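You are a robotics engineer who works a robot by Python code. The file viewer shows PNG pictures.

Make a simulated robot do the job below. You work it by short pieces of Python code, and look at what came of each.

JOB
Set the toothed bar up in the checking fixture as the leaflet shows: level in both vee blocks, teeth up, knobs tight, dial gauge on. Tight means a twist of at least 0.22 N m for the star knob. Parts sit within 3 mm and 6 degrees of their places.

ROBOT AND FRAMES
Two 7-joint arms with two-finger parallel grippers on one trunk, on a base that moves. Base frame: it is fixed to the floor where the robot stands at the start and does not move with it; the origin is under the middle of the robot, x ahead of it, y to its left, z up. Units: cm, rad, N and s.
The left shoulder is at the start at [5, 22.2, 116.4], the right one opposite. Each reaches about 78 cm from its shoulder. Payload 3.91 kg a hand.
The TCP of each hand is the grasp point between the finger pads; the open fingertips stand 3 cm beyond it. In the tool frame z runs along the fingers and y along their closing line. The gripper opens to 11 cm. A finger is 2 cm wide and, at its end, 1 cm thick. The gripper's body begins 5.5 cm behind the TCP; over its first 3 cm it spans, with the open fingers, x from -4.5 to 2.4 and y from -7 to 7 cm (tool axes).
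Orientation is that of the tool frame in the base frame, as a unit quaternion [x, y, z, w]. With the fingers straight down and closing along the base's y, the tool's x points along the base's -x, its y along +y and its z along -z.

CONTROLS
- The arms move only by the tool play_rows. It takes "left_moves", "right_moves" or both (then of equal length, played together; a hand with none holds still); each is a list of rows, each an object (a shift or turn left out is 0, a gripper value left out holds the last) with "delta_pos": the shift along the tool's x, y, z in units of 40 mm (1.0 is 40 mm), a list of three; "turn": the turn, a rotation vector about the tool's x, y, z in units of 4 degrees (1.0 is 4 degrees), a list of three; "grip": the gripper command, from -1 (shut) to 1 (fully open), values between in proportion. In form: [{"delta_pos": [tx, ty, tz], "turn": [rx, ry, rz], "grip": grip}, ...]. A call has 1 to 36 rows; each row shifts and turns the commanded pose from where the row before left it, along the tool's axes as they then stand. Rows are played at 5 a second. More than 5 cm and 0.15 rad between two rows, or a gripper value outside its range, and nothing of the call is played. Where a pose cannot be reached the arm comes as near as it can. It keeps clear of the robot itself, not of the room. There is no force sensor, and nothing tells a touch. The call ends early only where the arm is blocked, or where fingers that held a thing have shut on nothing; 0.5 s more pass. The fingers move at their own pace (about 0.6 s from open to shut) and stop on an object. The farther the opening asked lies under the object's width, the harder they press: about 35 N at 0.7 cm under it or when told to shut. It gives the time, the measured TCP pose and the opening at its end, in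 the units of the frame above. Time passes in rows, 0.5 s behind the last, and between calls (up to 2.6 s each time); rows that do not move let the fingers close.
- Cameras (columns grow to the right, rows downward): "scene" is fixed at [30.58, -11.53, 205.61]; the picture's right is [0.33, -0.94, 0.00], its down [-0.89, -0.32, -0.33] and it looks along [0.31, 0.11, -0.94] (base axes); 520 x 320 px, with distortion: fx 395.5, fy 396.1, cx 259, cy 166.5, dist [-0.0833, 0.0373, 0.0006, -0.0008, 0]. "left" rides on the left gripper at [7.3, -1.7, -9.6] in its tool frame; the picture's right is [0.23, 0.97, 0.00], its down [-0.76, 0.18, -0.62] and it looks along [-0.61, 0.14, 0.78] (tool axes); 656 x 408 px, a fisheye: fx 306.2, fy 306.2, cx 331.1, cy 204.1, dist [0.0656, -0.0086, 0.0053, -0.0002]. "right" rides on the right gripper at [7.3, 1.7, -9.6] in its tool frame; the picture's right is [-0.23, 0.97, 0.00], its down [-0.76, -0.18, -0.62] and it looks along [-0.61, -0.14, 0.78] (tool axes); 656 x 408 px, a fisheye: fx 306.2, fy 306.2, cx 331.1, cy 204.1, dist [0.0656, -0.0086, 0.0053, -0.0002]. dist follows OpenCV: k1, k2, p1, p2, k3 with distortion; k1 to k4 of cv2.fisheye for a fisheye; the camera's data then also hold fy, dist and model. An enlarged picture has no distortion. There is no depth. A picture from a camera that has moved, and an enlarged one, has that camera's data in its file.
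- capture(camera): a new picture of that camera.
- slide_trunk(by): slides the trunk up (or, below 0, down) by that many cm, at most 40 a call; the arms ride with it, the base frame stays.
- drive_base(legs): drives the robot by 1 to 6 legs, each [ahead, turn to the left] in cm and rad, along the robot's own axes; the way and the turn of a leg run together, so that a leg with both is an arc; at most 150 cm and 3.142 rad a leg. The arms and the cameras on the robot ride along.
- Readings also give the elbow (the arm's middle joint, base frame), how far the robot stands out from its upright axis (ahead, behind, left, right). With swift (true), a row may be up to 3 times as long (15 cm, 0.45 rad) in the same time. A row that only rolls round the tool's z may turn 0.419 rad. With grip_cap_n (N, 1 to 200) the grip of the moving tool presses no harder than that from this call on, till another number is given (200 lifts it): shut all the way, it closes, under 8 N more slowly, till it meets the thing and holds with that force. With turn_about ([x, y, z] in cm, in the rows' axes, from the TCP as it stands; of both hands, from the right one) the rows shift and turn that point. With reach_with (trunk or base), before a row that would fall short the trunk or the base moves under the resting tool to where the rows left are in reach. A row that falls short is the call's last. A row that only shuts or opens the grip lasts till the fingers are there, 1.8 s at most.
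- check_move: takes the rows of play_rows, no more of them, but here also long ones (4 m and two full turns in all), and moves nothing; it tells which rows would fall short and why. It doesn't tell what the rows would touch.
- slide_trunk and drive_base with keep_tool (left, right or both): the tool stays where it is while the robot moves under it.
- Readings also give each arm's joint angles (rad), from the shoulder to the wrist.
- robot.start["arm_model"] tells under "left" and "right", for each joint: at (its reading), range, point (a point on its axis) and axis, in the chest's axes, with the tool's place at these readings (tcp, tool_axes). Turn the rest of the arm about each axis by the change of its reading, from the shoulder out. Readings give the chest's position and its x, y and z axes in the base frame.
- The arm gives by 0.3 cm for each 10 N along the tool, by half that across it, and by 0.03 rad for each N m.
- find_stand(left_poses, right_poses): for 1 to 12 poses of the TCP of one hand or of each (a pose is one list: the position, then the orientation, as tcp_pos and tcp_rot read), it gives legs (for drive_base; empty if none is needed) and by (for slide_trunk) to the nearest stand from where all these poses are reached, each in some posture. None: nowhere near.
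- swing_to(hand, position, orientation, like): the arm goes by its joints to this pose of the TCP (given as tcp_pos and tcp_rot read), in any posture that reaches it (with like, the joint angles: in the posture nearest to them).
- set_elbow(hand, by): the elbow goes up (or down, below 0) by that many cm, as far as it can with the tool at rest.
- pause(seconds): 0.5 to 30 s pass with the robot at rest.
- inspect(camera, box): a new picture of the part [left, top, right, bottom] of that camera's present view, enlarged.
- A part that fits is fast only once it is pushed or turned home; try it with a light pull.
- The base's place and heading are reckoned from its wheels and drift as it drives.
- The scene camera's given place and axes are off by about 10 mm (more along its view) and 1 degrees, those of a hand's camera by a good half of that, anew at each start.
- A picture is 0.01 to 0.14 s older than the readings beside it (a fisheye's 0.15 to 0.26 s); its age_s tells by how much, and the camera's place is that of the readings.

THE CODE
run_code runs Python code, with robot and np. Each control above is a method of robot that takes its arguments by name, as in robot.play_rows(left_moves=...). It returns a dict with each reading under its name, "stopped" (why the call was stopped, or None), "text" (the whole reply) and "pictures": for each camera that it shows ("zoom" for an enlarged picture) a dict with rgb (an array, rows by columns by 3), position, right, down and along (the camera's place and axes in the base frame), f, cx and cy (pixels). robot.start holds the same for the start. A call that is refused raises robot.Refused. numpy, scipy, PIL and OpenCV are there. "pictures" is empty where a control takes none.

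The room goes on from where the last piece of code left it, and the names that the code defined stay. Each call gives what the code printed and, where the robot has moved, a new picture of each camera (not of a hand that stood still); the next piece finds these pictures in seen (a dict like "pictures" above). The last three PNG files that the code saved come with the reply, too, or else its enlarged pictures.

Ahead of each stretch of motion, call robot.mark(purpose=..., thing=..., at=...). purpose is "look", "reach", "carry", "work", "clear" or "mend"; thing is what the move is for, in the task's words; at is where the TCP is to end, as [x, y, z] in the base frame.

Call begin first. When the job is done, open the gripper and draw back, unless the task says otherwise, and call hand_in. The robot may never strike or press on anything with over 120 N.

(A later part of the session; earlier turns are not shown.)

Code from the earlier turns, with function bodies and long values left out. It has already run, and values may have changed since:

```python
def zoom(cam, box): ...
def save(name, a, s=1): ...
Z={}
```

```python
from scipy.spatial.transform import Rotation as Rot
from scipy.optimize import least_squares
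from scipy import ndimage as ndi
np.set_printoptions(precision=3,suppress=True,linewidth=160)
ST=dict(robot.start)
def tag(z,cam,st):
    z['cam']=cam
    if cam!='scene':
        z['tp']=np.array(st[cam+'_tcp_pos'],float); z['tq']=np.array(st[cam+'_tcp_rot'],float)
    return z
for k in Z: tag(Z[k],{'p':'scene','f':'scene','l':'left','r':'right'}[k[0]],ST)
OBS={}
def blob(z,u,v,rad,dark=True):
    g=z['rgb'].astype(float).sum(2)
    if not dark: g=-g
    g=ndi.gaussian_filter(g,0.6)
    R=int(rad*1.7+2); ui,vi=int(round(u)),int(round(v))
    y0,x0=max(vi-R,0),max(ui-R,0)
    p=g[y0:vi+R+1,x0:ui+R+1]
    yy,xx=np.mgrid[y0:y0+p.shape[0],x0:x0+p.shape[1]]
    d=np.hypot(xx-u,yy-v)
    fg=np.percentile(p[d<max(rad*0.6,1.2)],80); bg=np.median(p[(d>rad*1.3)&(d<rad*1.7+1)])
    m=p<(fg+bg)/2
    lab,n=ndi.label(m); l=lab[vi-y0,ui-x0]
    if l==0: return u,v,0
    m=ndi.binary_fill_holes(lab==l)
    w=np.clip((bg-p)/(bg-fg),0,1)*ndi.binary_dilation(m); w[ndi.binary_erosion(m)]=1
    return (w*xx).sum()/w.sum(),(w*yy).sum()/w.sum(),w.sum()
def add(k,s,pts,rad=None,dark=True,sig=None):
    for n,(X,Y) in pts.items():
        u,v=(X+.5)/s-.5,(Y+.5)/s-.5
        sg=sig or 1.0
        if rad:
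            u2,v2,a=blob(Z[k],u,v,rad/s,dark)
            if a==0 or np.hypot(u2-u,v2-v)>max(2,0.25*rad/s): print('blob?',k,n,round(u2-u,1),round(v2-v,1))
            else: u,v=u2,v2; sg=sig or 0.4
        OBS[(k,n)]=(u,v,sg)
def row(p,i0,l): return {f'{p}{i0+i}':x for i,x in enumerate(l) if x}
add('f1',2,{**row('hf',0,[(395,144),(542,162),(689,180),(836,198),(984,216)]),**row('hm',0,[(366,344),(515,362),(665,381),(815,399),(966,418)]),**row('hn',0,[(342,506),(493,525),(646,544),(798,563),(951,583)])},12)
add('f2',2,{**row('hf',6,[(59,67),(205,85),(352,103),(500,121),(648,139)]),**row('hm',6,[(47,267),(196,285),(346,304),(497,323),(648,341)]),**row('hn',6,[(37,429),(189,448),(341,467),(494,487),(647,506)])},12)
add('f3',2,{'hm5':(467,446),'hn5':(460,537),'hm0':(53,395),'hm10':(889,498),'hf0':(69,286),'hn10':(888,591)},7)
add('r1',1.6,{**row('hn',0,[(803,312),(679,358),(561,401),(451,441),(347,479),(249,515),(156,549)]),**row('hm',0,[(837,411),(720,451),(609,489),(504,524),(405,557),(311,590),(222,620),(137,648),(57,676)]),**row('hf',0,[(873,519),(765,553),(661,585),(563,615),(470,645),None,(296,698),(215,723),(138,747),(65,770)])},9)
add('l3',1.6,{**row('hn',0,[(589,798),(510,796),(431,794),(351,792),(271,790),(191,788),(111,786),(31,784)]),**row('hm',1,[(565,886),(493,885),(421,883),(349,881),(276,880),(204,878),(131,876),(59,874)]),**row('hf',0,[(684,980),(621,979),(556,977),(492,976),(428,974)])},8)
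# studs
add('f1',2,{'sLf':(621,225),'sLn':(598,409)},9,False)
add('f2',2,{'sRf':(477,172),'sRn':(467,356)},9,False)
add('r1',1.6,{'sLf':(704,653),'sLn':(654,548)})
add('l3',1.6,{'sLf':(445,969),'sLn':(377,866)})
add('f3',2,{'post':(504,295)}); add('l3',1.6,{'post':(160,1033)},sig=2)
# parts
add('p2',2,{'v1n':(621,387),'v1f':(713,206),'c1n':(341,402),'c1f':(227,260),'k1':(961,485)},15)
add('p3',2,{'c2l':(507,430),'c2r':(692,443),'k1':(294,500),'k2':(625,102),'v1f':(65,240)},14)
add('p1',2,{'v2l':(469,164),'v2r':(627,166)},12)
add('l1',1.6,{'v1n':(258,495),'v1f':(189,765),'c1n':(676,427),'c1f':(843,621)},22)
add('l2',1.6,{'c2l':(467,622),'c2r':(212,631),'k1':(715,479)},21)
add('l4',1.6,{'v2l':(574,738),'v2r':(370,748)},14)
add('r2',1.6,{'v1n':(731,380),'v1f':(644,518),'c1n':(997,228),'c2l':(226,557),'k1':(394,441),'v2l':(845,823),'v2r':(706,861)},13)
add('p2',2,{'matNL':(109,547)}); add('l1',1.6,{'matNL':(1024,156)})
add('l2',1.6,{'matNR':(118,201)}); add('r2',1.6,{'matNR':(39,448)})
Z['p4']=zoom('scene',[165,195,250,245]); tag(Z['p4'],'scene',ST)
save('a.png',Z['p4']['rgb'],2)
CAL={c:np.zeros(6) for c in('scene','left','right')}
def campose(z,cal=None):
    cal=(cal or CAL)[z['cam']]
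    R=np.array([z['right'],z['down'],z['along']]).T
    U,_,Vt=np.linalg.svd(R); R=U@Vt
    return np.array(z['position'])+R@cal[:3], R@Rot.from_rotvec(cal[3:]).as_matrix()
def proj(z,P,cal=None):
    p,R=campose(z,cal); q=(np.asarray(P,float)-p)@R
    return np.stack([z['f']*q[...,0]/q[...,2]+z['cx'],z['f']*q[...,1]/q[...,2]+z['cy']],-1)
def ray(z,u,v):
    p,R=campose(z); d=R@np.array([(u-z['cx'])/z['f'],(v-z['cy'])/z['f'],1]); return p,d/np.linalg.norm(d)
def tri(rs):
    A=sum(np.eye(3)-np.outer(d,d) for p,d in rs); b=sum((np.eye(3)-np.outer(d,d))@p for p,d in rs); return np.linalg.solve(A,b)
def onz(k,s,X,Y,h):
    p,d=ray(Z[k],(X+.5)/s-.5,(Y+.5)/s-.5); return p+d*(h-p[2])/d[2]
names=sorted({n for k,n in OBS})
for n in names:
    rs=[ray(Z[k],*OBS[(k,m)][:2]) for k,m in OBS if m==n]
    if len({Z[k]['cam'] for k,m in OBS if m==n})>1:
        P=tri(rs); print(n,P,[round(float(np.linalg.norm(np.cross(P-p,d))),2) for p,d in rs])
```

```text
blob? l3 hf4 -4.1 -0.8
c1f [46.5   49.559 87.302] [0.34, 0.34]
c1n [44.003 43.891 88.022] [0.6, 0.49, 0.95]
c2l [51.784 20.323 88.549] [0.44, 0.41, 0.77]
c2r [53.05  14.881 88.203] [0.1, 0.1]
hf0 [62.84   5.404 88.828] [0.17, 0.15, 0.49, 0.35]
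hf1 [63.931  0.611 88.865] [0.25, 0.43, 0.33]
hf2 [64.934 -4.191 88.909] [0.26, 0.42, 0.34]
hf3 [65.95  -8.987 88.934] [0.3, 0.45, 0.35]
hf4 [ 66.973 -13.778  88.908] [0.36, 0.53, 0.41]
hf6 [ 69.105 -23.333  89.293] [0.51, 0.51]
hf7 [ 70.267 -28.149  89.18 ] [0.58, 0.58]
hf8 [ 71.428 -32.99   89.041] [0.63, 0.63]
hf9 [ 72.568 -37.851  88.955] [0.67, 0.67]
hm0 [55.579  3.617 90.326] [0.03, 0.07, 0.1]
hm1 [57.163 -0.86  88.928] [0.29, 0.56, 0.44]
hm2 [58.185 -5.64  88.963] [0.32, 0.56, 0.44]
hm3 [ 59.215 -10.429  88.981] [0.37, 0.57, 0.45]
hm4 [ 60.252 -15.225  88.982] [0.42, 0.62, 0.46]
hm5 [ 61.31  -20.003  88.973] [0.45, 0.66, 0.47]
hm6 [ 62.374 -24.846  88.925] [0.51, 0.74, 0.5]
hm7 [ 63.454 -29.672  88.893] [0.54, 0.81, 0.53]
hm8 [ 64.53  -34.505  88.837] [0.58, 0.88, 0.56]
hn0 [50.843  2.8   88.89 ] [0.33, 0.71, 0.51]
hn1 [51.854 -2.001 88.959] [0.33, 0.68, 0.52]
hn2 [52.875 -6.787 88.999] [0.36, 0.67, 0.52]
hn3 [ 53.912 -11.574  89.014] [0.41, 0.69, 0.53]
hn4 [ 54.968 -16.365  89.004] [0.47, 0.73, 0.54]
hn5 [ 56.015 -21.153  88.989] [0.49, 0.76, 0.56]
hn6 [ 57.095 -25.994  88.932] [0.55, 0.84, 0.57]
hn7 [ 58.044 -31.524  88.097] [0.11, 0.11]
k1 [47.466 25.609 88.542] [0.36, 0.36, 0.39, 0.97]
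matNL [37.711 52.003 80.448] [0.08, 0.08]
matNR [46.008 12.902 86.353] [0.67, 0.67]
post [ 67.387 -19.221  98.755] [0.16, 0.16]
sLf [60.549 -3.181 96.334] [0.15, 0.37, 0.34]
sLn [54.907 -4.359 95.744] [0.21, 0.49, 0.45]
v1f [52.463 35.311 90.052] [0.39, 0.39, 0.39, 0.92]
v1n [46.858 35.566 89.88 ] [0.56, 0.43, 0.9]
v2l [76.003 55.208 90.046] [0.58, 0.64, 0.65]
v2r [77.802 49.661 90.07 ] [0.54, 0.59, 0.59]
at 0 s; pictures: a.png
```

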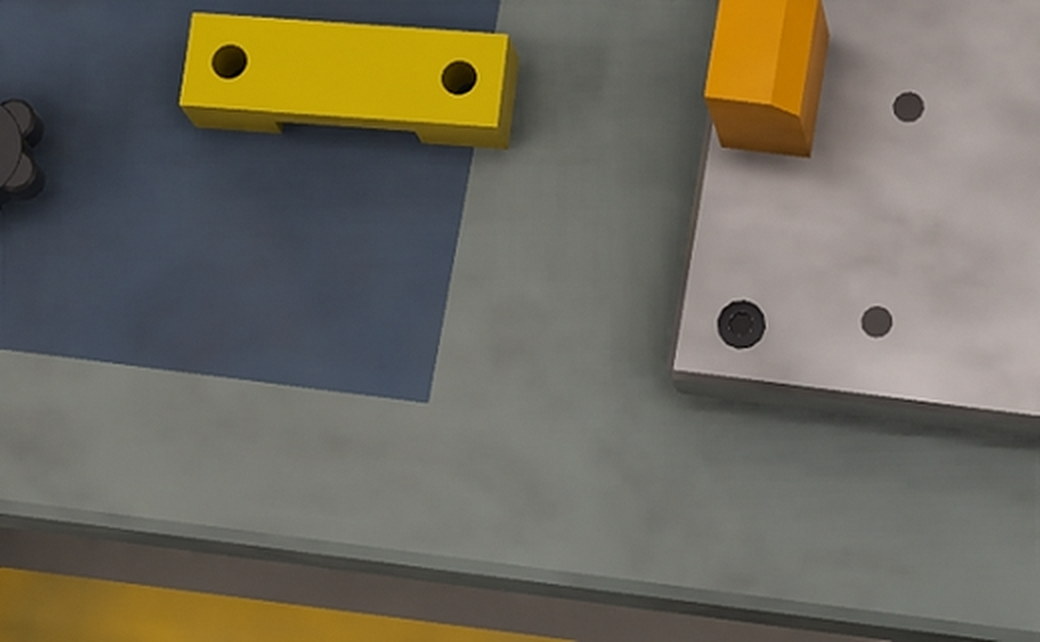

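```python
add('p4',2,{'matNR':(429,402)})
OBS.pop(('l3','hf4'))
SAMEZ=[['v1n','v1f','v2l','v2r'],['c1n','c1f','c2l','c2r'],['matNL','matNR'],['k1','k2'],['sLf','sRf'],['sLn','sRn']]
PT={}
TOOLOBS=[]  # extra residual functions
def bundle(pitch_sig=None,verbose=True):
    global CAL,PT,PL
    names=sorted({n for k,n in OBS if not n.startswith('h')})
    x0=[CAL['scene'],CAL['left'],CAL['right'],globals().get('PL',np.array([61.3,-20,88.9,0.21,5.0,-5.5,7.0]))]
    for n in names:
        if n in PT: x0.append(PT[n]); continue
        ks=[k for k,m in OBS if m==n]
        rs=[ray(Z[k],*OBS[(k,n)][:2]) for k in ks]
        if max(np.linalg.norm(r[0]-rs[0][0]) for r in rs)>2: x0.append(tri(rs))
        else: p,d=rs[0]; x0.append(p+d*(90-p[2])/d[2])
    x0=np.concatenate(x0)
    byk={}
    for (k,n),o in OBS.items(): byk.setdefault(k,[]).append((n,o))
    def un(x):
        cal={'scene':x[:6],'left':x[6:12],'right':x[12:18]}; pl=x[18:25]
        P={n:x[25+3*i:28+3*i] for i,n in enumerate(names)}
        a=np.array([np.cos(pl[3]),np.sin(pl[3]),0]); b=np.array([-a[1],a[0],0])
        for r,o in (('n',pl[5]),('m',0),('f',pl[6])):
            for i in range(11): P[f'h{r}{i}']=pl[:3]+a*o+b*pl[4]*(5-i)
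        return cal,pl,P
    def res(x,show=False):
        cal,pl,P=un(x); r=[]
        for k,l in byk.items():
            o=np.array([o for n,o in l]); e=(proj(Z[k],np.array([P[n] for n,_ in l]),cal)-o[:,:2])
            r.append((e/o[:,2:3]).ravel())
            if show:
                print(k,'rms',round(float(np.sqrt((e**2).mean())),2),[(n,e[i].round(1).tolist()) for i,(n,_) in enumerate(l) if np.abs(e[i]).max()>3*o[i,2]])
        for c,s in (('scene',1),('left',.55),('right',.55)):
            r.append(cal[c][:3]/(np.array([.6,.6,1.])*s)); r.append(cal[c][3:]/(0.011*s))
        for g in SAMEZ:
            g=[n for n in g if n in P]
            if len(g)>1: r.append(np.array([P[n][2]-P[g[0]][2] for n in g[1:]])/0.03)
        if pitch_sig: r.append([(pl[4]-5)/pitch_sig])
        for f in TOOLOBS: r.append(f(cal,P))
        return np.concatenate(r)
    s=least_squares(res,x0,loss='soft_l1',f_scale=2,x_scale='jac')
    CAL,PL,PT=un(s.x)
    if verbose:
        res(s.x,True)
        sd=np.sqrt(np.diag(np.linalg.pinv(s.jac.T@s.jac)))
        for i,c in enumerate(CAL): print(c,CAL[c][:3],np.degrees(CAL[c][3:]),'sd',sd[6*i:6*i+3],np.degrees(sd[6*i+3:6*i+6]))
        print('plate',PL,sd[18:25])
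        for i,n in enumerate(names): print(n,PT[n],sd[25+3*i:28+3*i])
bundle()
for a,b in (('v1n','v1f'),('v2l','v2r'),('c1n','c1f'),('c2l','c2r'),('sLn','sLf'),('sRn','sRf'),('sLf','sRf')): print(a,b,np.linalg.norm((PT[a]-PT[b])[:2]))
```

```text
f1 rms 0.07 []
f2 rms 0.05 []
f3 rms 0.22 []
r1 rms 0.15 []
l3 rms 0.25 []
p2 rms 0.12 []
p3 rms 0.04 []
p1 rms 0.02 []
l1 rms 0.06 []
l2 rms 0.09 []
l4 rms 0.03 []
r2 rms 0.19 []
p4 rms 0.6 []
scene [-0.217  0.113  0.389] [ 0.571  0.065 -0.191] sd [0.331 0.364 0.709] [0.108 0.108 0.236]
left [-0.169  0.52   0.771] [ 0.222 -0.015 -0.71 ] sd [0.293 0.301 0.51 ] [0.075 0.157 0.197]
right [-0.103 -0.424 -0.897] [-0.313  0.172  0.21 ] sd [0.27  0.3   0.482] [0.05  0.159 0.195]
plate [ 62.347 -20.028  88.735   0.218   4.977  -5.476   6.964] [0.497 0.386 0.63  0.004 0.045 0.05  0.063]
c1f [47.002 48.833 88.78 ] [0.443 0.414 0.631]
c1n [44.269 43.741 88.78 ] [0.423 0.376 0.63 ]
c2l [52.311 20.672 88.78 ] [0.434 0.258 0.63 ]
c2r [53.869 15.113 88.78 ] [0.439 0.248 0.63 ]
k1 [48.062 25.889 88.831] [0.417 0.273 0.63 ]
k2 [63.493 21.401 88.831] [0.501 0.279 0.63 ]
matNL [38.369 49.119 86.534] [0.413 0.417 0.649]
matNR [46.342 13.157 86.533] [0.402 0.239 0.648]
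post [ 68.409 -18.699  99.128] [0.54  0.402 0.582]
sLf [61.527 -2.895 96.206] [0.48  0.29  0.584]
sLn [55.865 -4.138 95.543] [0.447 0.285 0.588]
sRf [ 68.862 -35.956  96.206] [0.553 0.51  0.585]
sRn [ 63.192 -37.18   95.543] [0.521 0.511 0.589]
v1f [52.947 35.519 90.495] [0.451 0.327 0.619]
v1n [47.17  35.646 90.492] [0.423 0.324 0.619]
v2l [76.192 55.41  90.489] [0.627 0.489 0.62 ]
v2r [78.051 49.935 90.489] [0.632 0.453 0.62 ]
v1n v1f 5.77800351122389
v2l v2r 5.781846650048277
c1n c1f 5.778955421446893
c2l c2r 5.77347390622518
sLn sLf 5.7973903157985625
sRn sRf 5.800406961344751
sLf sRf 33.8652935368502
at 0 s; pictures: none, as the robot has not moved
```

```python
def shot(k,cam,box):
    Z[k]=tag(zoom(cam,box),cam,ST); return Z[k]
shot('b1','scene',[345,140,425,185]); shot('b2','scene',[232,130,312,175]); shot('g1','scene',[90,105,145,150])
save('a.png',Z['b1']['rgb'],2.5);save('b.png',Z['b2']['rgb'],2.5);save('c.png',(255*(Z['g1']['rgb']/255)**0.6),2.5)
```

```text
at 0 s; pictures: a.png, b.png, c.png
```

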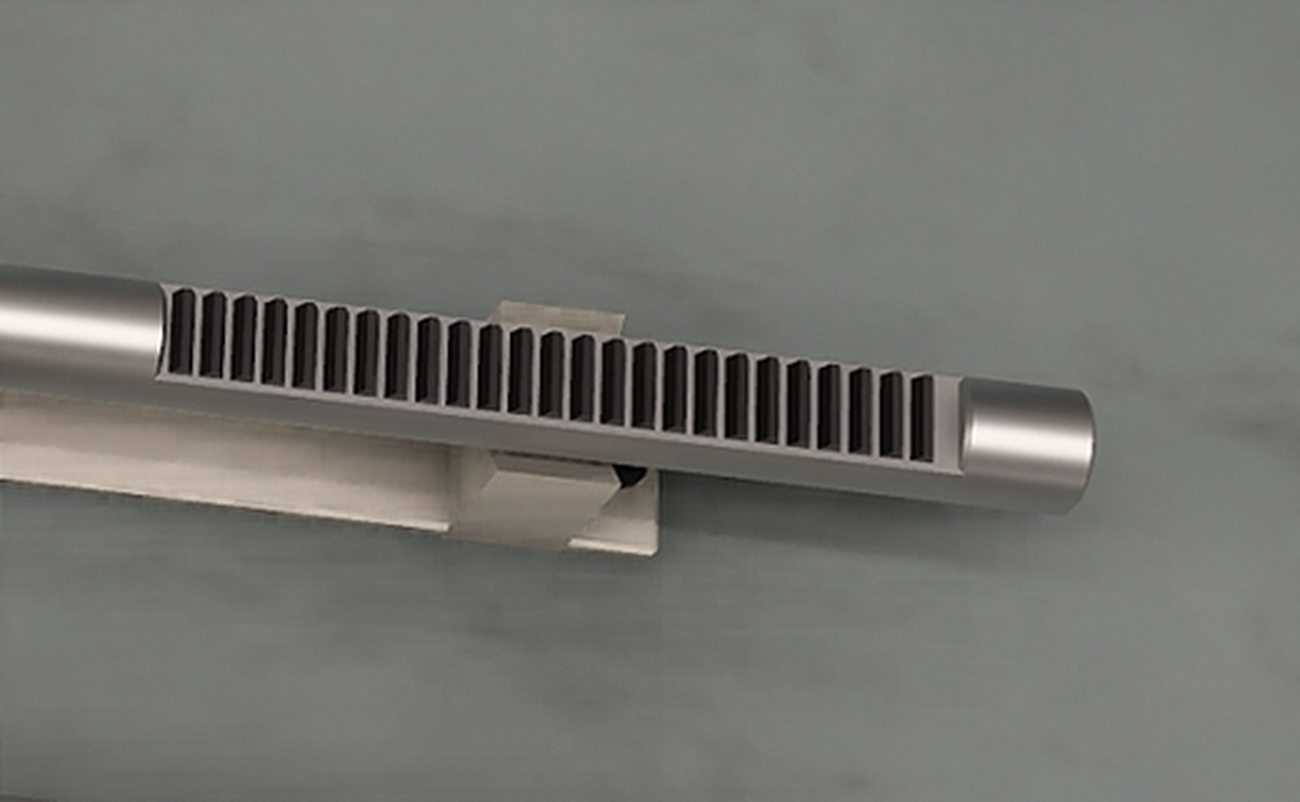

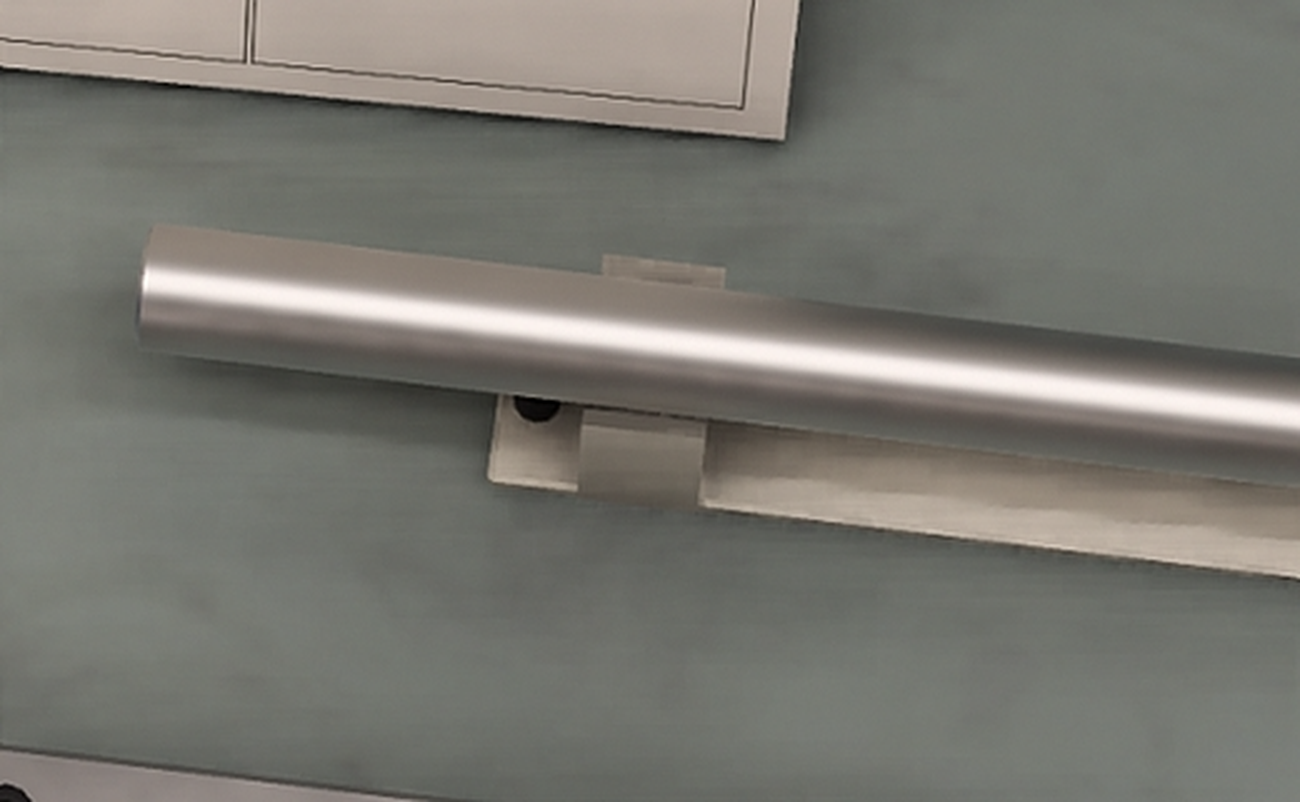

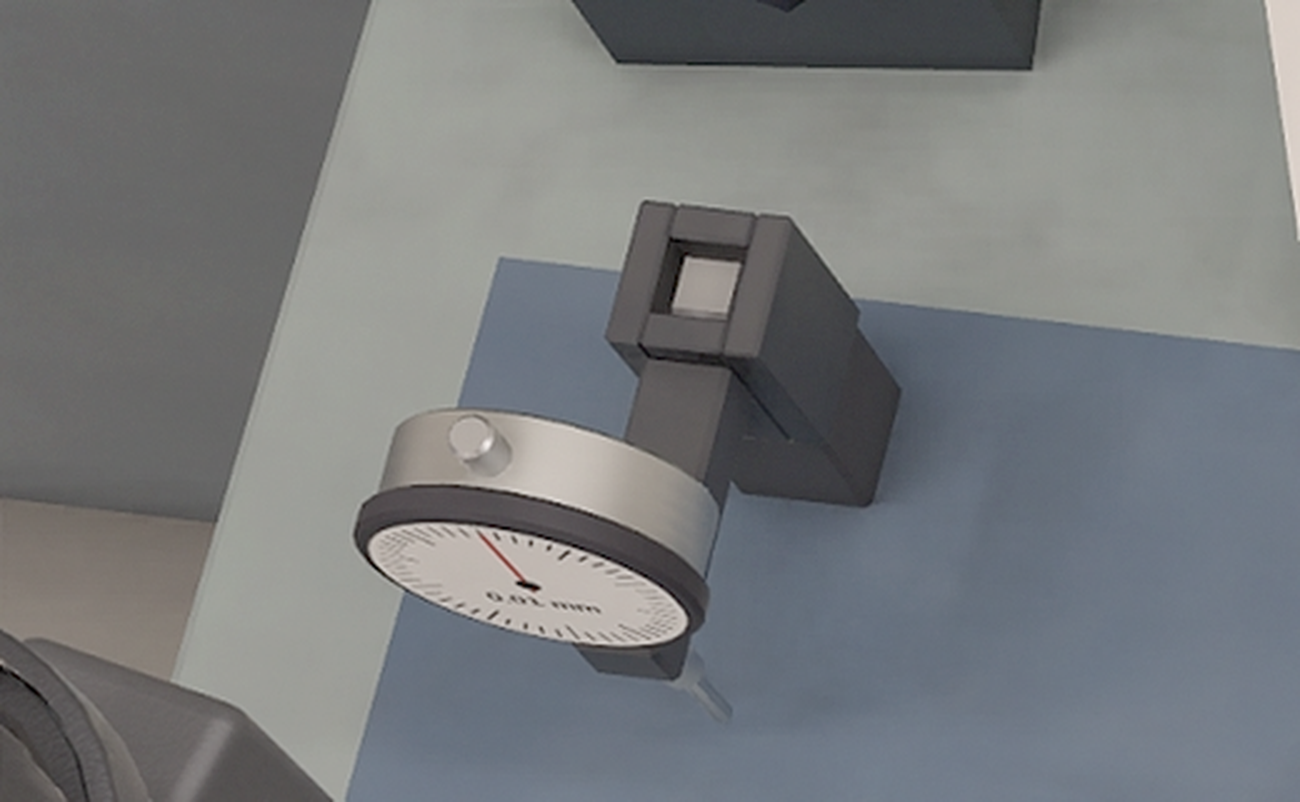

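```python
shot('w1','right',[100,0,600,120]); shot('w2','left',[60,0,600,100]); shot('w3','scene',[0,190,440,320])
for k in('w1','w2','w3'): print({a:v for a,v in Z[k].items() if a in('f','cx','cy')})
def gam(a,g=0.6): return 255*(a/255)**g
save('a.png',gam(Z['w1']['rgb']),1.6);save('b.png',gam(Z['w2']['rgb']),1.6);save('c.png',gam(Z['w3']['rgb']),2)
```

```text
{'f': 274.2, 'cx': 289.2, 'cy': 505.5}
{'f': 243.5, 'cx': 330.1, 'cy': 494.8}
{'f': 452.5, 'cx': 307.0, 'cy': 121.8}
at 0 s; pictures: a.png, b.png, c.png
```

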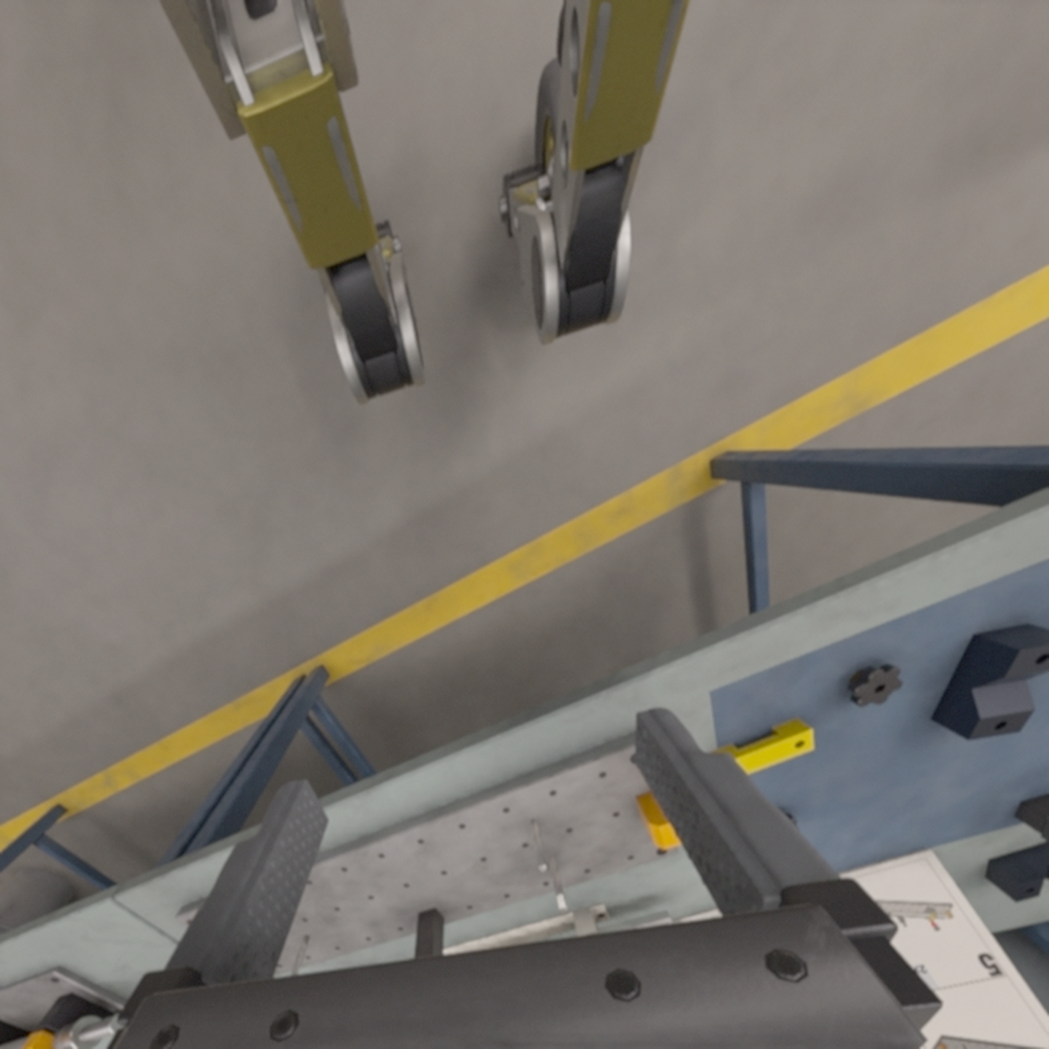

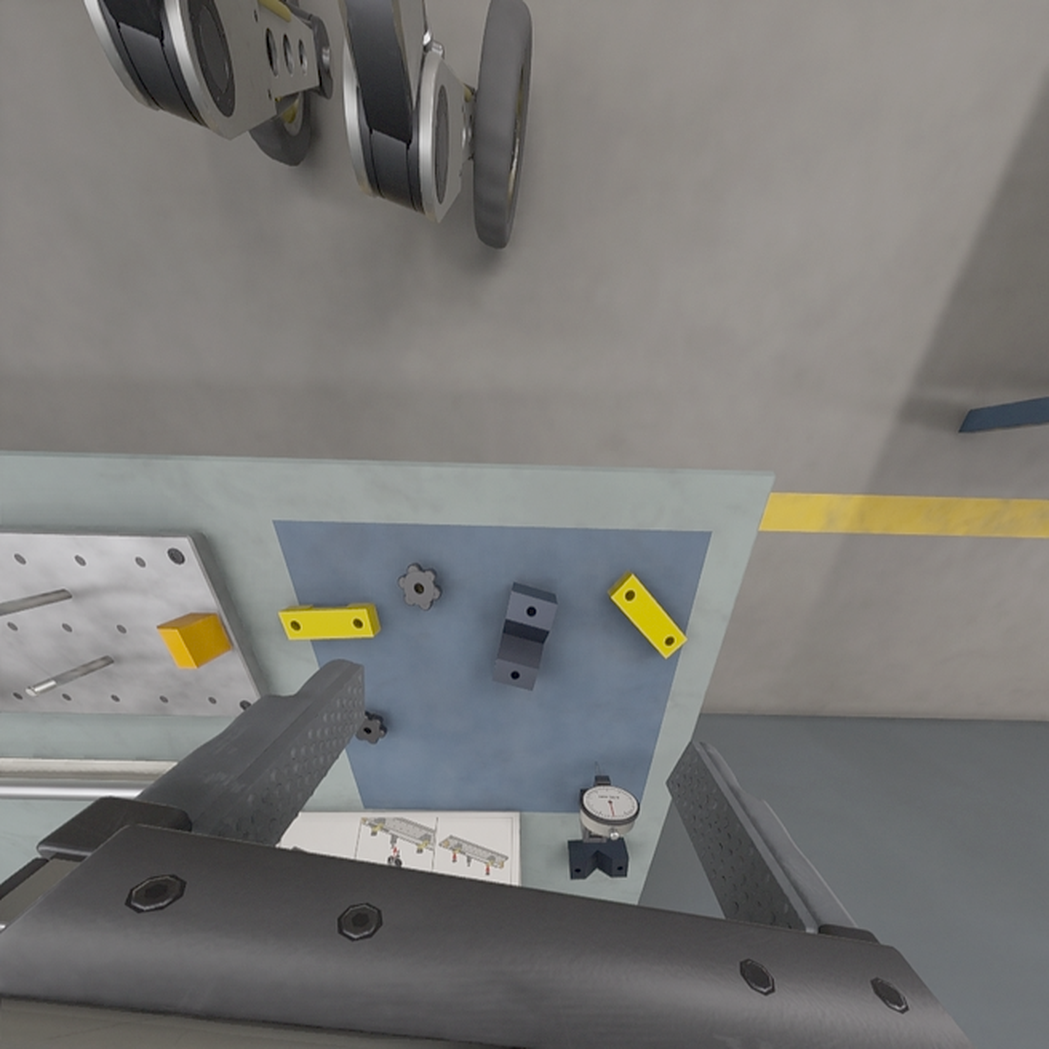

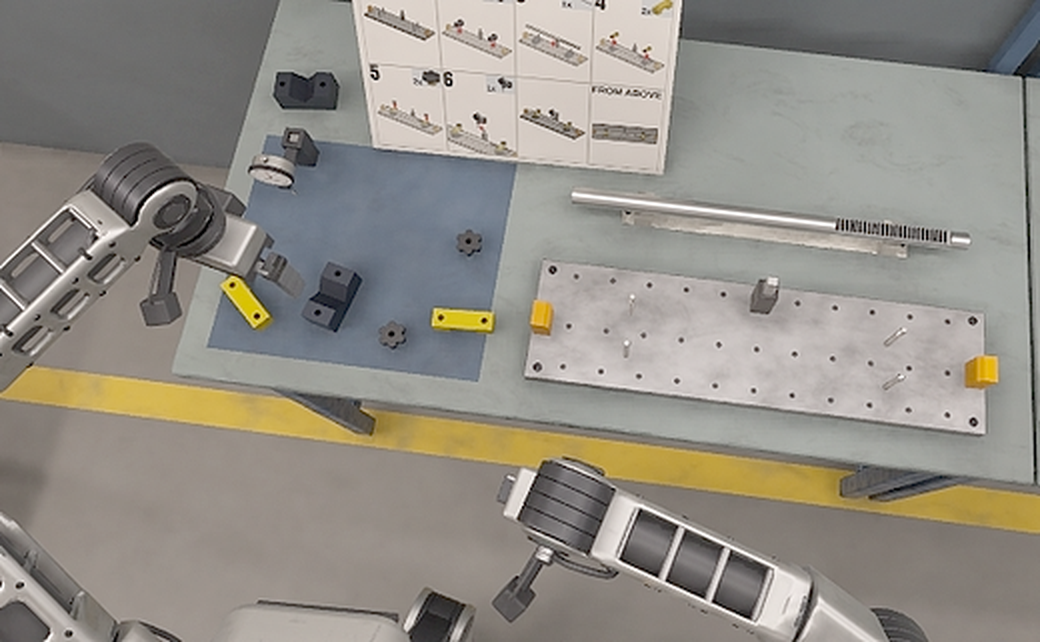

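```python
add('g1',2.5,{'gtop':(470,437),'gctr':(525,585),'gtip':(726,715)}); add('l4',1.6,{'gtop':(546,583),'gctr':(527,419),'gtip':(459,227)}); add('r2',1.6,{'gctr':(1031,710),'gtip':(767,611)})
bundle(0.004)
def setbench():
    global TH,EA,EB,O,RB
    TH=PL[3]; EA=np.array([np.cos(TH),np.sin(TH),0]); EB=np.array([-EA[1],EA[0],0]); RB=np.array([EA,EB,[0,0,1]]).T
def toB(P): return np.asarray(P)@RB
def frB(P): return RB@np.asarray(P,float)
setbench()
for n in PT:
    if n[0]!='h' or n=='hm5': print(n,toB(PT[n]))
zt=PT['matNL'][2]
def T(*l):
    rs=[ray(Z[k],(X+.5)/s-.5,(Y+.5)/s-.5) for k,s,X,Y in l]; P=tri(rs); return P,[round(float(np.linalg.norm(np.cross(P-p,d))),2) for p,d in rs]
print('bench corner',toB(onz('w2',1.6,773,473,zt)),toB(onz('w3',2,172,372,zt)),toB(onz('w3',2,1020,75,zt)))
print('legs',toB(onz('w1',1.6,712,462,0)),toB(onz('w1',1.6,322,668,0)))
print('leaflet base',toB(onz('w3',2,373,148,zt)),toB(onz('w3',2,663,173,zt)))
print('knee',T(('w1',1.6,588,284),('w2',1.6,388,137)),T(('w1',1.6,380,357),('w2',1.6,140,32)))
print('wheel',onz('w2',1.6,497,247,12))
print('chest front',onz('w3',2,310,603,120),onz('w3',2,310,603,110))
zv=PT['v1n'][2]
print('v1 corners',[toB(onz('l1',1.6,*p,zv)) for p in[(173,409),(369,465),(263,833),(91,787),(148,526),(336,577),(112,695)]])
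zc=PT['c1n'][2]
print('c1 corners',[toB(onz('l1',1.6,*p,zc)) for p in[(596,437),(689,339),(918,615),(828,695)]])
print('v notch',toB(T(('l1',1.6,136,586),('p2',2,746,337))[0]))
for nm,l in dict(slvTNR=(('g1',2.5,757,358),('r2',1.6,832,762)),slvTFR=(('g1',2.5,790,215),('r2',1.6,810,806),('l4',1.6,395,611)),slvTFL=(('g1',2.5,642,201),('l4',1.6,506,613)),baseNR=(('g1',2.5,872,507),('r2',1.6,684,677),('l4',1.6,384,354)),armE=(('g1',2.5,681,680),('l4',1.6,455,291),('r2',1.6,852,650))).items():
    P,e=T(*l); print(nm,toB(P),e)
shot('lf','scene',[130,25,310,145]); save('a.png',Z['lf']['rgb'],2)
shot('r3','right',[605,180,656,255]); save('b.png',gam(Z['r3']['rgb']),1.6)
```

```text
f1 rms 0.07 []
f2 rms 0.05 []
f3 rms 0.22 []
r1 rms 0.15 []
l3 rms 0.24 []
p2 rms 0.12 []
p3 rms 0.04 []
p1 rms 0.02 []
l1 rms 0.07 []
l2 rms 0.09 []
l4 rms 0.28 []
r2 rms 0.39 []
p4 rms 0.6 []
g1 rms 0.35 []
scene [-0.108  0.047  0.114] [ 0.58   0.065 -0.178] sd [0.276 0.336 0.456] [0.106 0.106 0.236]
left [-0.082  0.545  0.886] [ 0.218 -0.022 -0.7  ] sd [0.239 0.305 0.464] [0.074 0.157 0.196]
right [-0.169 -0.464 -0.819] [-0.311  0.166  0.217] sd [0.239 0.297 0.461] [0.05  0.158 0.195]
plate [ 62.515 -20.171  88.49    0.218   5.     -5.501   6.996] [0.377 0.26  0.424 0.004 0.004 0.01  0.012]
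c1f [47.115 49.009 88.535] [0.394 0.246 0.426]
c1n [44.368 43.894 88.535] [0.385 0.241 0.425]
c2l [52.442 20.717 88.534] [0.358 0.243 0.425]
c2r [54.006 15.132 88.535] [0.356 0.245 0.425]
gctr [60.909 47.139 96.457] [0.393 0.265 0.427]
gtip [62.346 47.395 87.369] [0.397 0.272 0.434]
gtop [ 62.03   47.355 100.009] [0.396 0.269 0.435]
k1 [48.175 25.958 88.586] [0.362 0.238 0.425]
k2 [63.677 21.447 88.586] [0.362 0.264 0.426]
matNL [38.442 49.298 86.278] [0.395 0.244 0.43 ]
matNR [46.444 13.169 86.277] [0.356 0.237 0.429]
post [ 68.605 -18.839  98.93 ] [0.387 0.295 0.448]
sLf [61.695 -2.961 95.995] [0.358 0.257 0.429]
sLn [56.006 -4.208 95.329] [0.358 0.247 0.428]
sRf [ 69.055 -36.174  95.995] [0.405 0.277 0.43 ]
sRn [ 63.359 -37.402  95.329] [0.407 0.264 0.429]
v1f [53.084 35.632 90.258] [0.373 0.246 0.425]
v1n [47.28  35.76  90.255] [0.372 0.24  0.425]
v2l [76.442 55.611 90.252] [0.415 0.302 0.426]
v2r [78.308 50.11  90.252] [0.405 0.305 0.426]
c1f [56.587 37.677 88.535]
c1n [52.8   33.276 88.535]
c2l [55.679  8.903 88.534]
c2r [55.999  3.111 88.535]
gctr [69.652 32.873 96.457]
gtip [71.111 32.813 87.369]
gtop [ 70.793  32.842 100.009]
k1 [52.644 14.942 88.586]
k2 [66.806  7.19  88.586]
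matNL [48.181 39.832 86.278]
matNR [48.192  2.828 86.277]
post [ 62.917 -33.211  98.93 ]
sLf [ 59.599 -16.214  95.995]
sLn [ 53.776 -16.204  95.329]
sRf [ 59.613 -50.233  95.995]
sRn [ 53.786 -50.202  95.329]
v1f [59.526 23.327 90.258]
v1n [53.888 24.706 90.255]
v2l [86.648 37.791 90.252]
v2r [87.282 32.016 90.252]
hm5 [ 56.684 -33.196  88.49 ]
bench corner [44.272 43.337 86.278] [44.412 43.494 86.278] [104.226 -69.648  86.278]
legs [48.914 39.522  0.   ] [ 49.22  -66.458   0.   ]
leaflet base [80.072 24.053 86.278] [ 81.453 -18.202  86.278]
knee (array([14.614, 12.034, 50.699]), [0.15, 0.15]) (array([ 14.535, -11.777,  50.255]), [0.02, 0.02])
wheel [ 8.695 19.774 12.   ]
chest front [ 18.913  12.615 120.   ] [ 17.553  15.428 110.   ]
v1 corners [array([52.342, 23.011, 90.255]), array([53.264, 26.907, 90.255]), array([61.074, 25.018, 90.255]), array([60.075, 21.129, 90.255]), array([54.513, 22.491, 90.255]), array([55.42 , 26.37 , 90.255]), array([57.988, 21.659, 90.255])]
c1 corners [array([53.01 , 31.669, 88.535]), array([51.184, 33.247, 88.535]), array([56.415, 39.278, 88.535]), array([58.217, 37.732, 88.535])]
v notch [56.23  22.109 88.457]
slvTNR [75.792 31.58  93.011] [0.09, 0.09]
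slvTFR [78.581 31.48  93.25 ] [0.02, 0.01, 0.02]
slvTFL [78.522 34.2   93.267] [0.0, 0.0]
baseNR [75.96  31.573 86.328] [0.03, 0.03, 0.05]
armE [70.154 32.068 91.402] [0.05, 0.04, 0.02]
at 0 s; pictures: a.png, b.png
```

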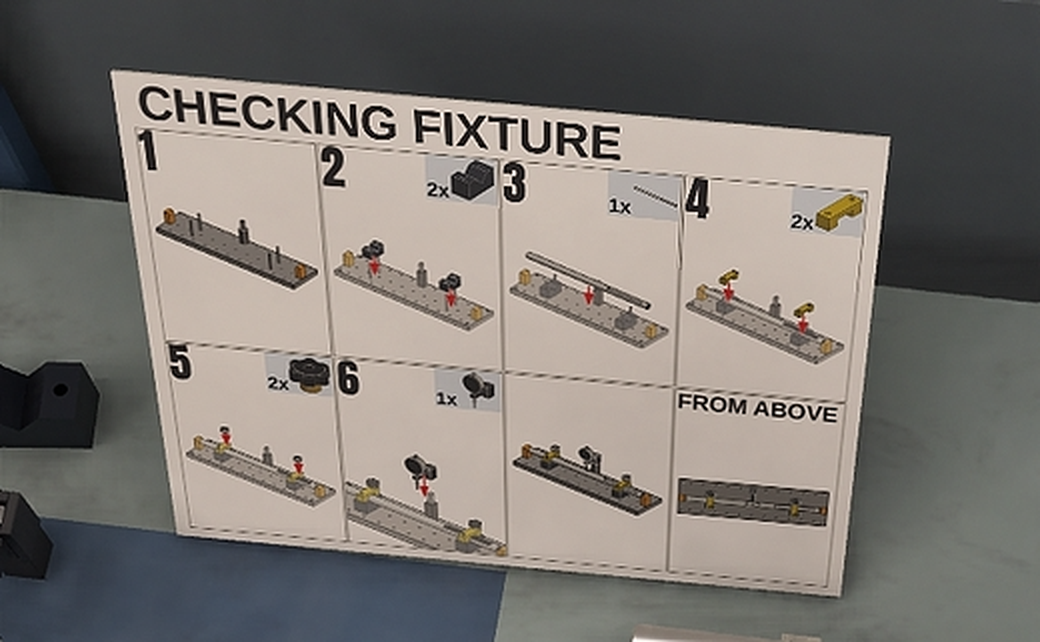

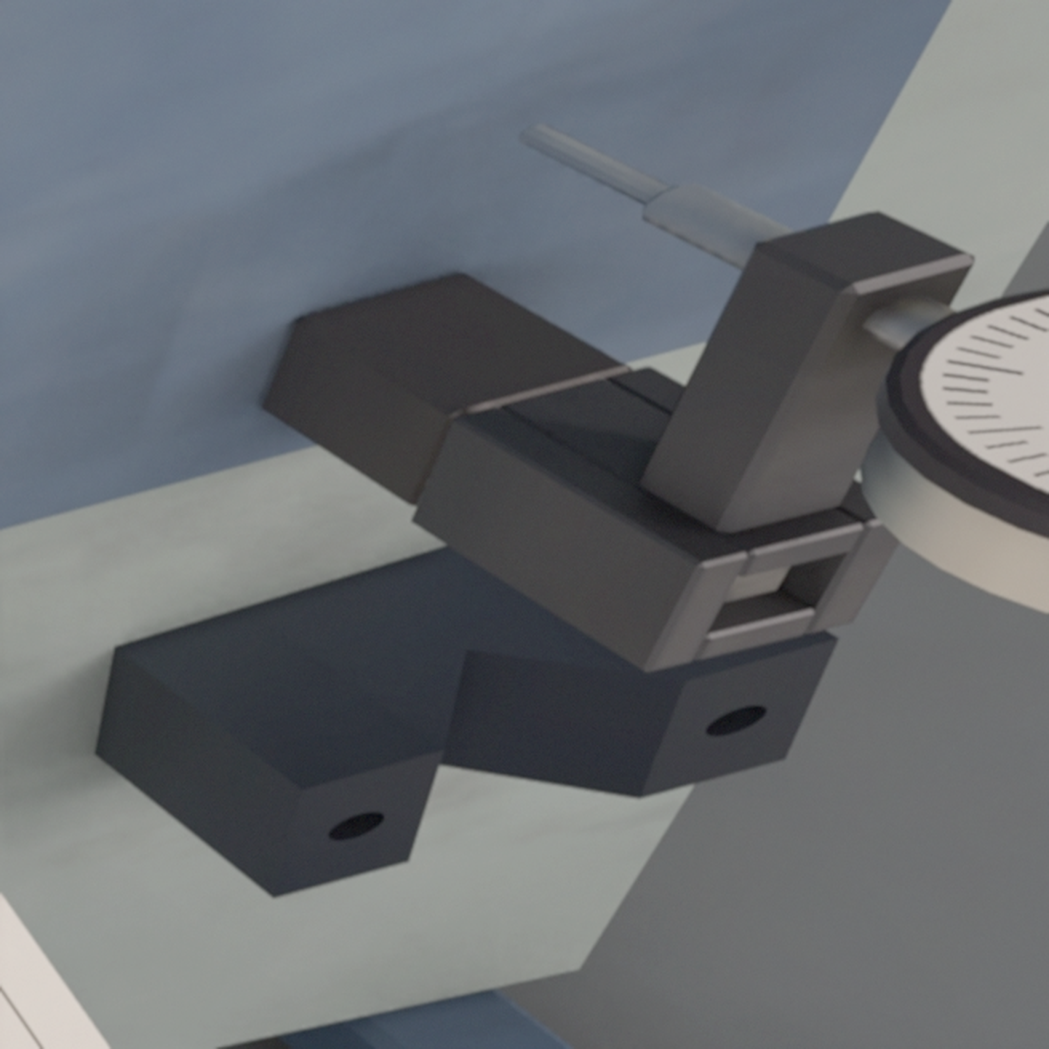

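```python
shot('w4','right',[50,0,610,10]); save('a.png',gam(Z['w4']['rgb']),1.6); print({a:v for a,v in Z['w4'].items() if a in('f','cx','cy')})
shot('w5','left',[0,0,330,10]); save('b.png',gam(Z['w5']['rgb']),1.6); print({a:v for a,v in Z['w5'].items() if a in('f','cx','cy')})
shot('w6','scene',[0,300,420,320]); save('c.png',gam(Z['w6']['rgb']),2)
def Rdown(yaw):  # yaw in base frame; 0: closing along base y, camera toward robot
    return Rot.from_euler('z',yaw)*Rot.from_quat([0,1,0,0])
def PB(a,b,z,yawdeg=0): return frB([a,b,z]), Rdown(TH+np.radians(yawdeg))
def pl(p): return list(map(float,p[0]))+list(map(float,p[1].as_quat()))
p0=onz('w3',2,373,148,zt);p1=onz('w3',2,663,173,zt); n=(p0-p1)/np.linalg.norm(p0-p1)
p,d=ray(Z['lf'],110/2,69/2); print('leaflet top',toB(p+d*((p0-p)@n)/(d@n)))
for L,Rr in (([PB(87,34.9,90.5,6),PB(56.7,-16.2,93)],[]),([PB(87,34.9,90.5,6),PB(56.7,-16.2,93),PB(63,-33.2,99),PB(56.7,24,90.5)],[PB(59.6,-50.2,99)]),([PB(87,34.9,90.5,6),PB(59.6,-50.2,99),PB(56.7,24,90.5)],[])):
    kw=dict(left_poses=[pl(p) for p in L])
    if Rr: kw['right_poses']=[pl(p) for p in Rr]
    print(robot.find_stand(**kw)['text'])
```

```text
{'f': 228.6, 'cx': 330.2, 'cy': 490.2}
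{'f': 306.5, 'cx': 657.1, 'cy': 657.1}
leaflet top [ 95.648  24.562 111.932]
legs: [[0.0, 0.588], [27.04, 0.0], [0.0, -0.85]]
by: 0.0
legs: [[22.5, 0.0], [0.0, -0.262]]
by: 0.0
legs: [[0.0, -0.244], [30.92, 0.0], [0.0, -0.279]]
by: -20.0
at 0 s; pictures: scene, a.png, b.png, c.png
```

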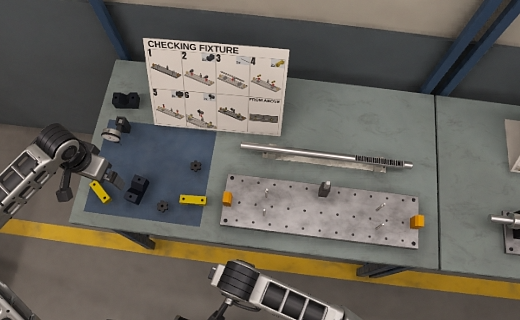

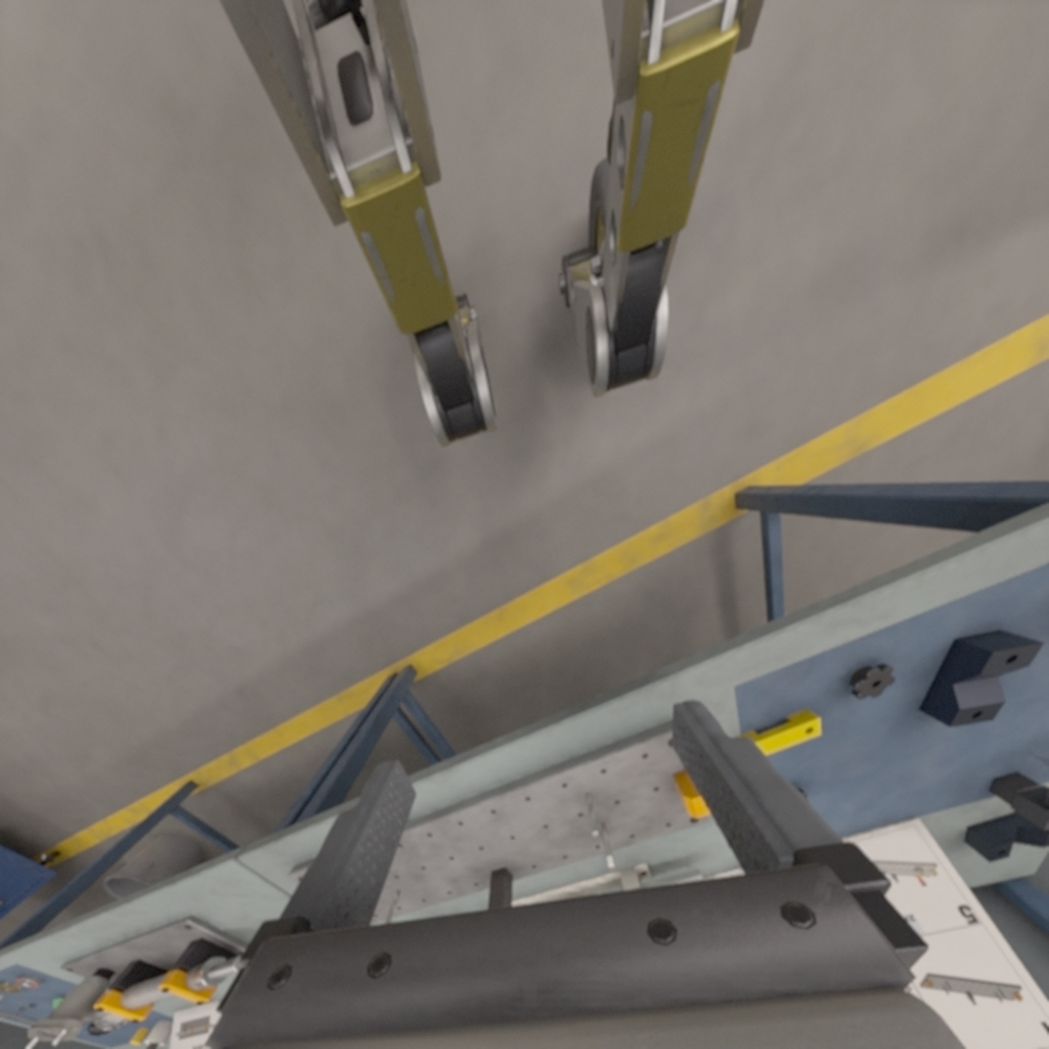

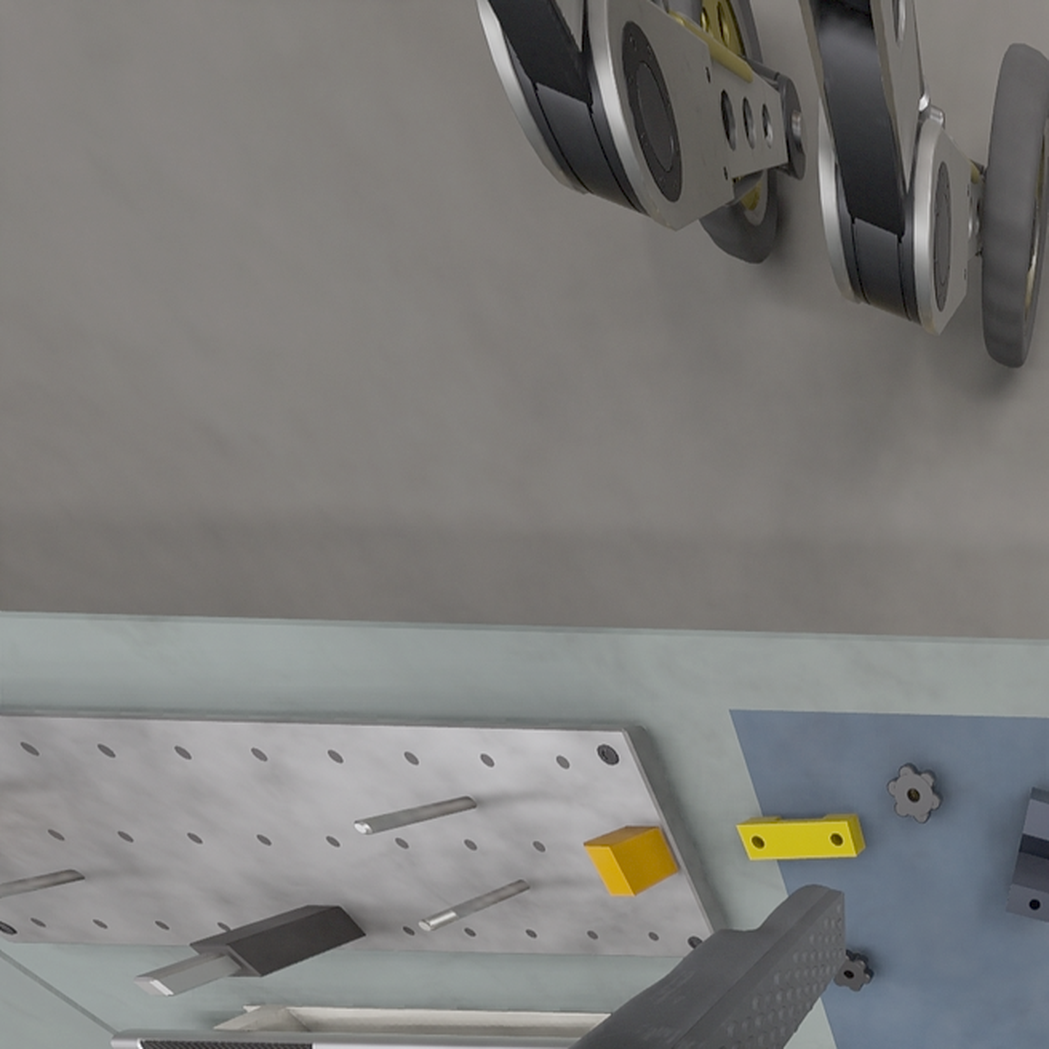

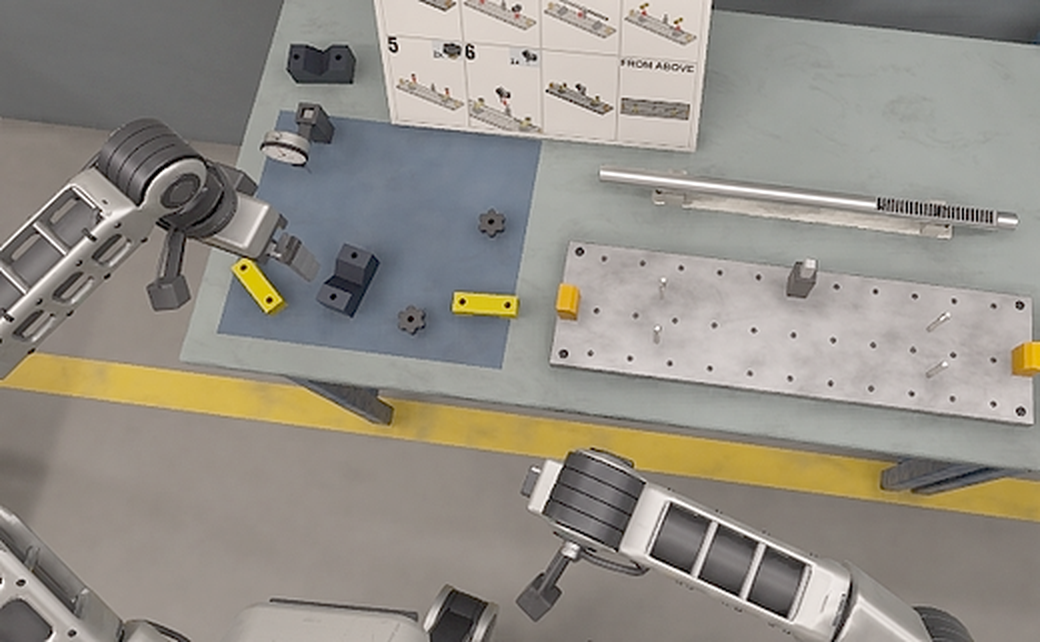

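```python
shot('fl1','left',[120,100,225,245]); shot('fl2','left',[425,155,545,305]); shot('fr1','right',[150,175,250,320]); shot('fr2','right',[435,130,560,280])
save('a.png',np.hstack([gam(Z['fl1']['rgb']),gam(Z['fl2']['rgb'])]),1.25)
save('b.png',np.hstack([gam(Z['fr1']['rgb']),gam(Z['fr2']['rgb'])]),1.25)
```

```text
at 0 s; pictures: a.png, b.png
```

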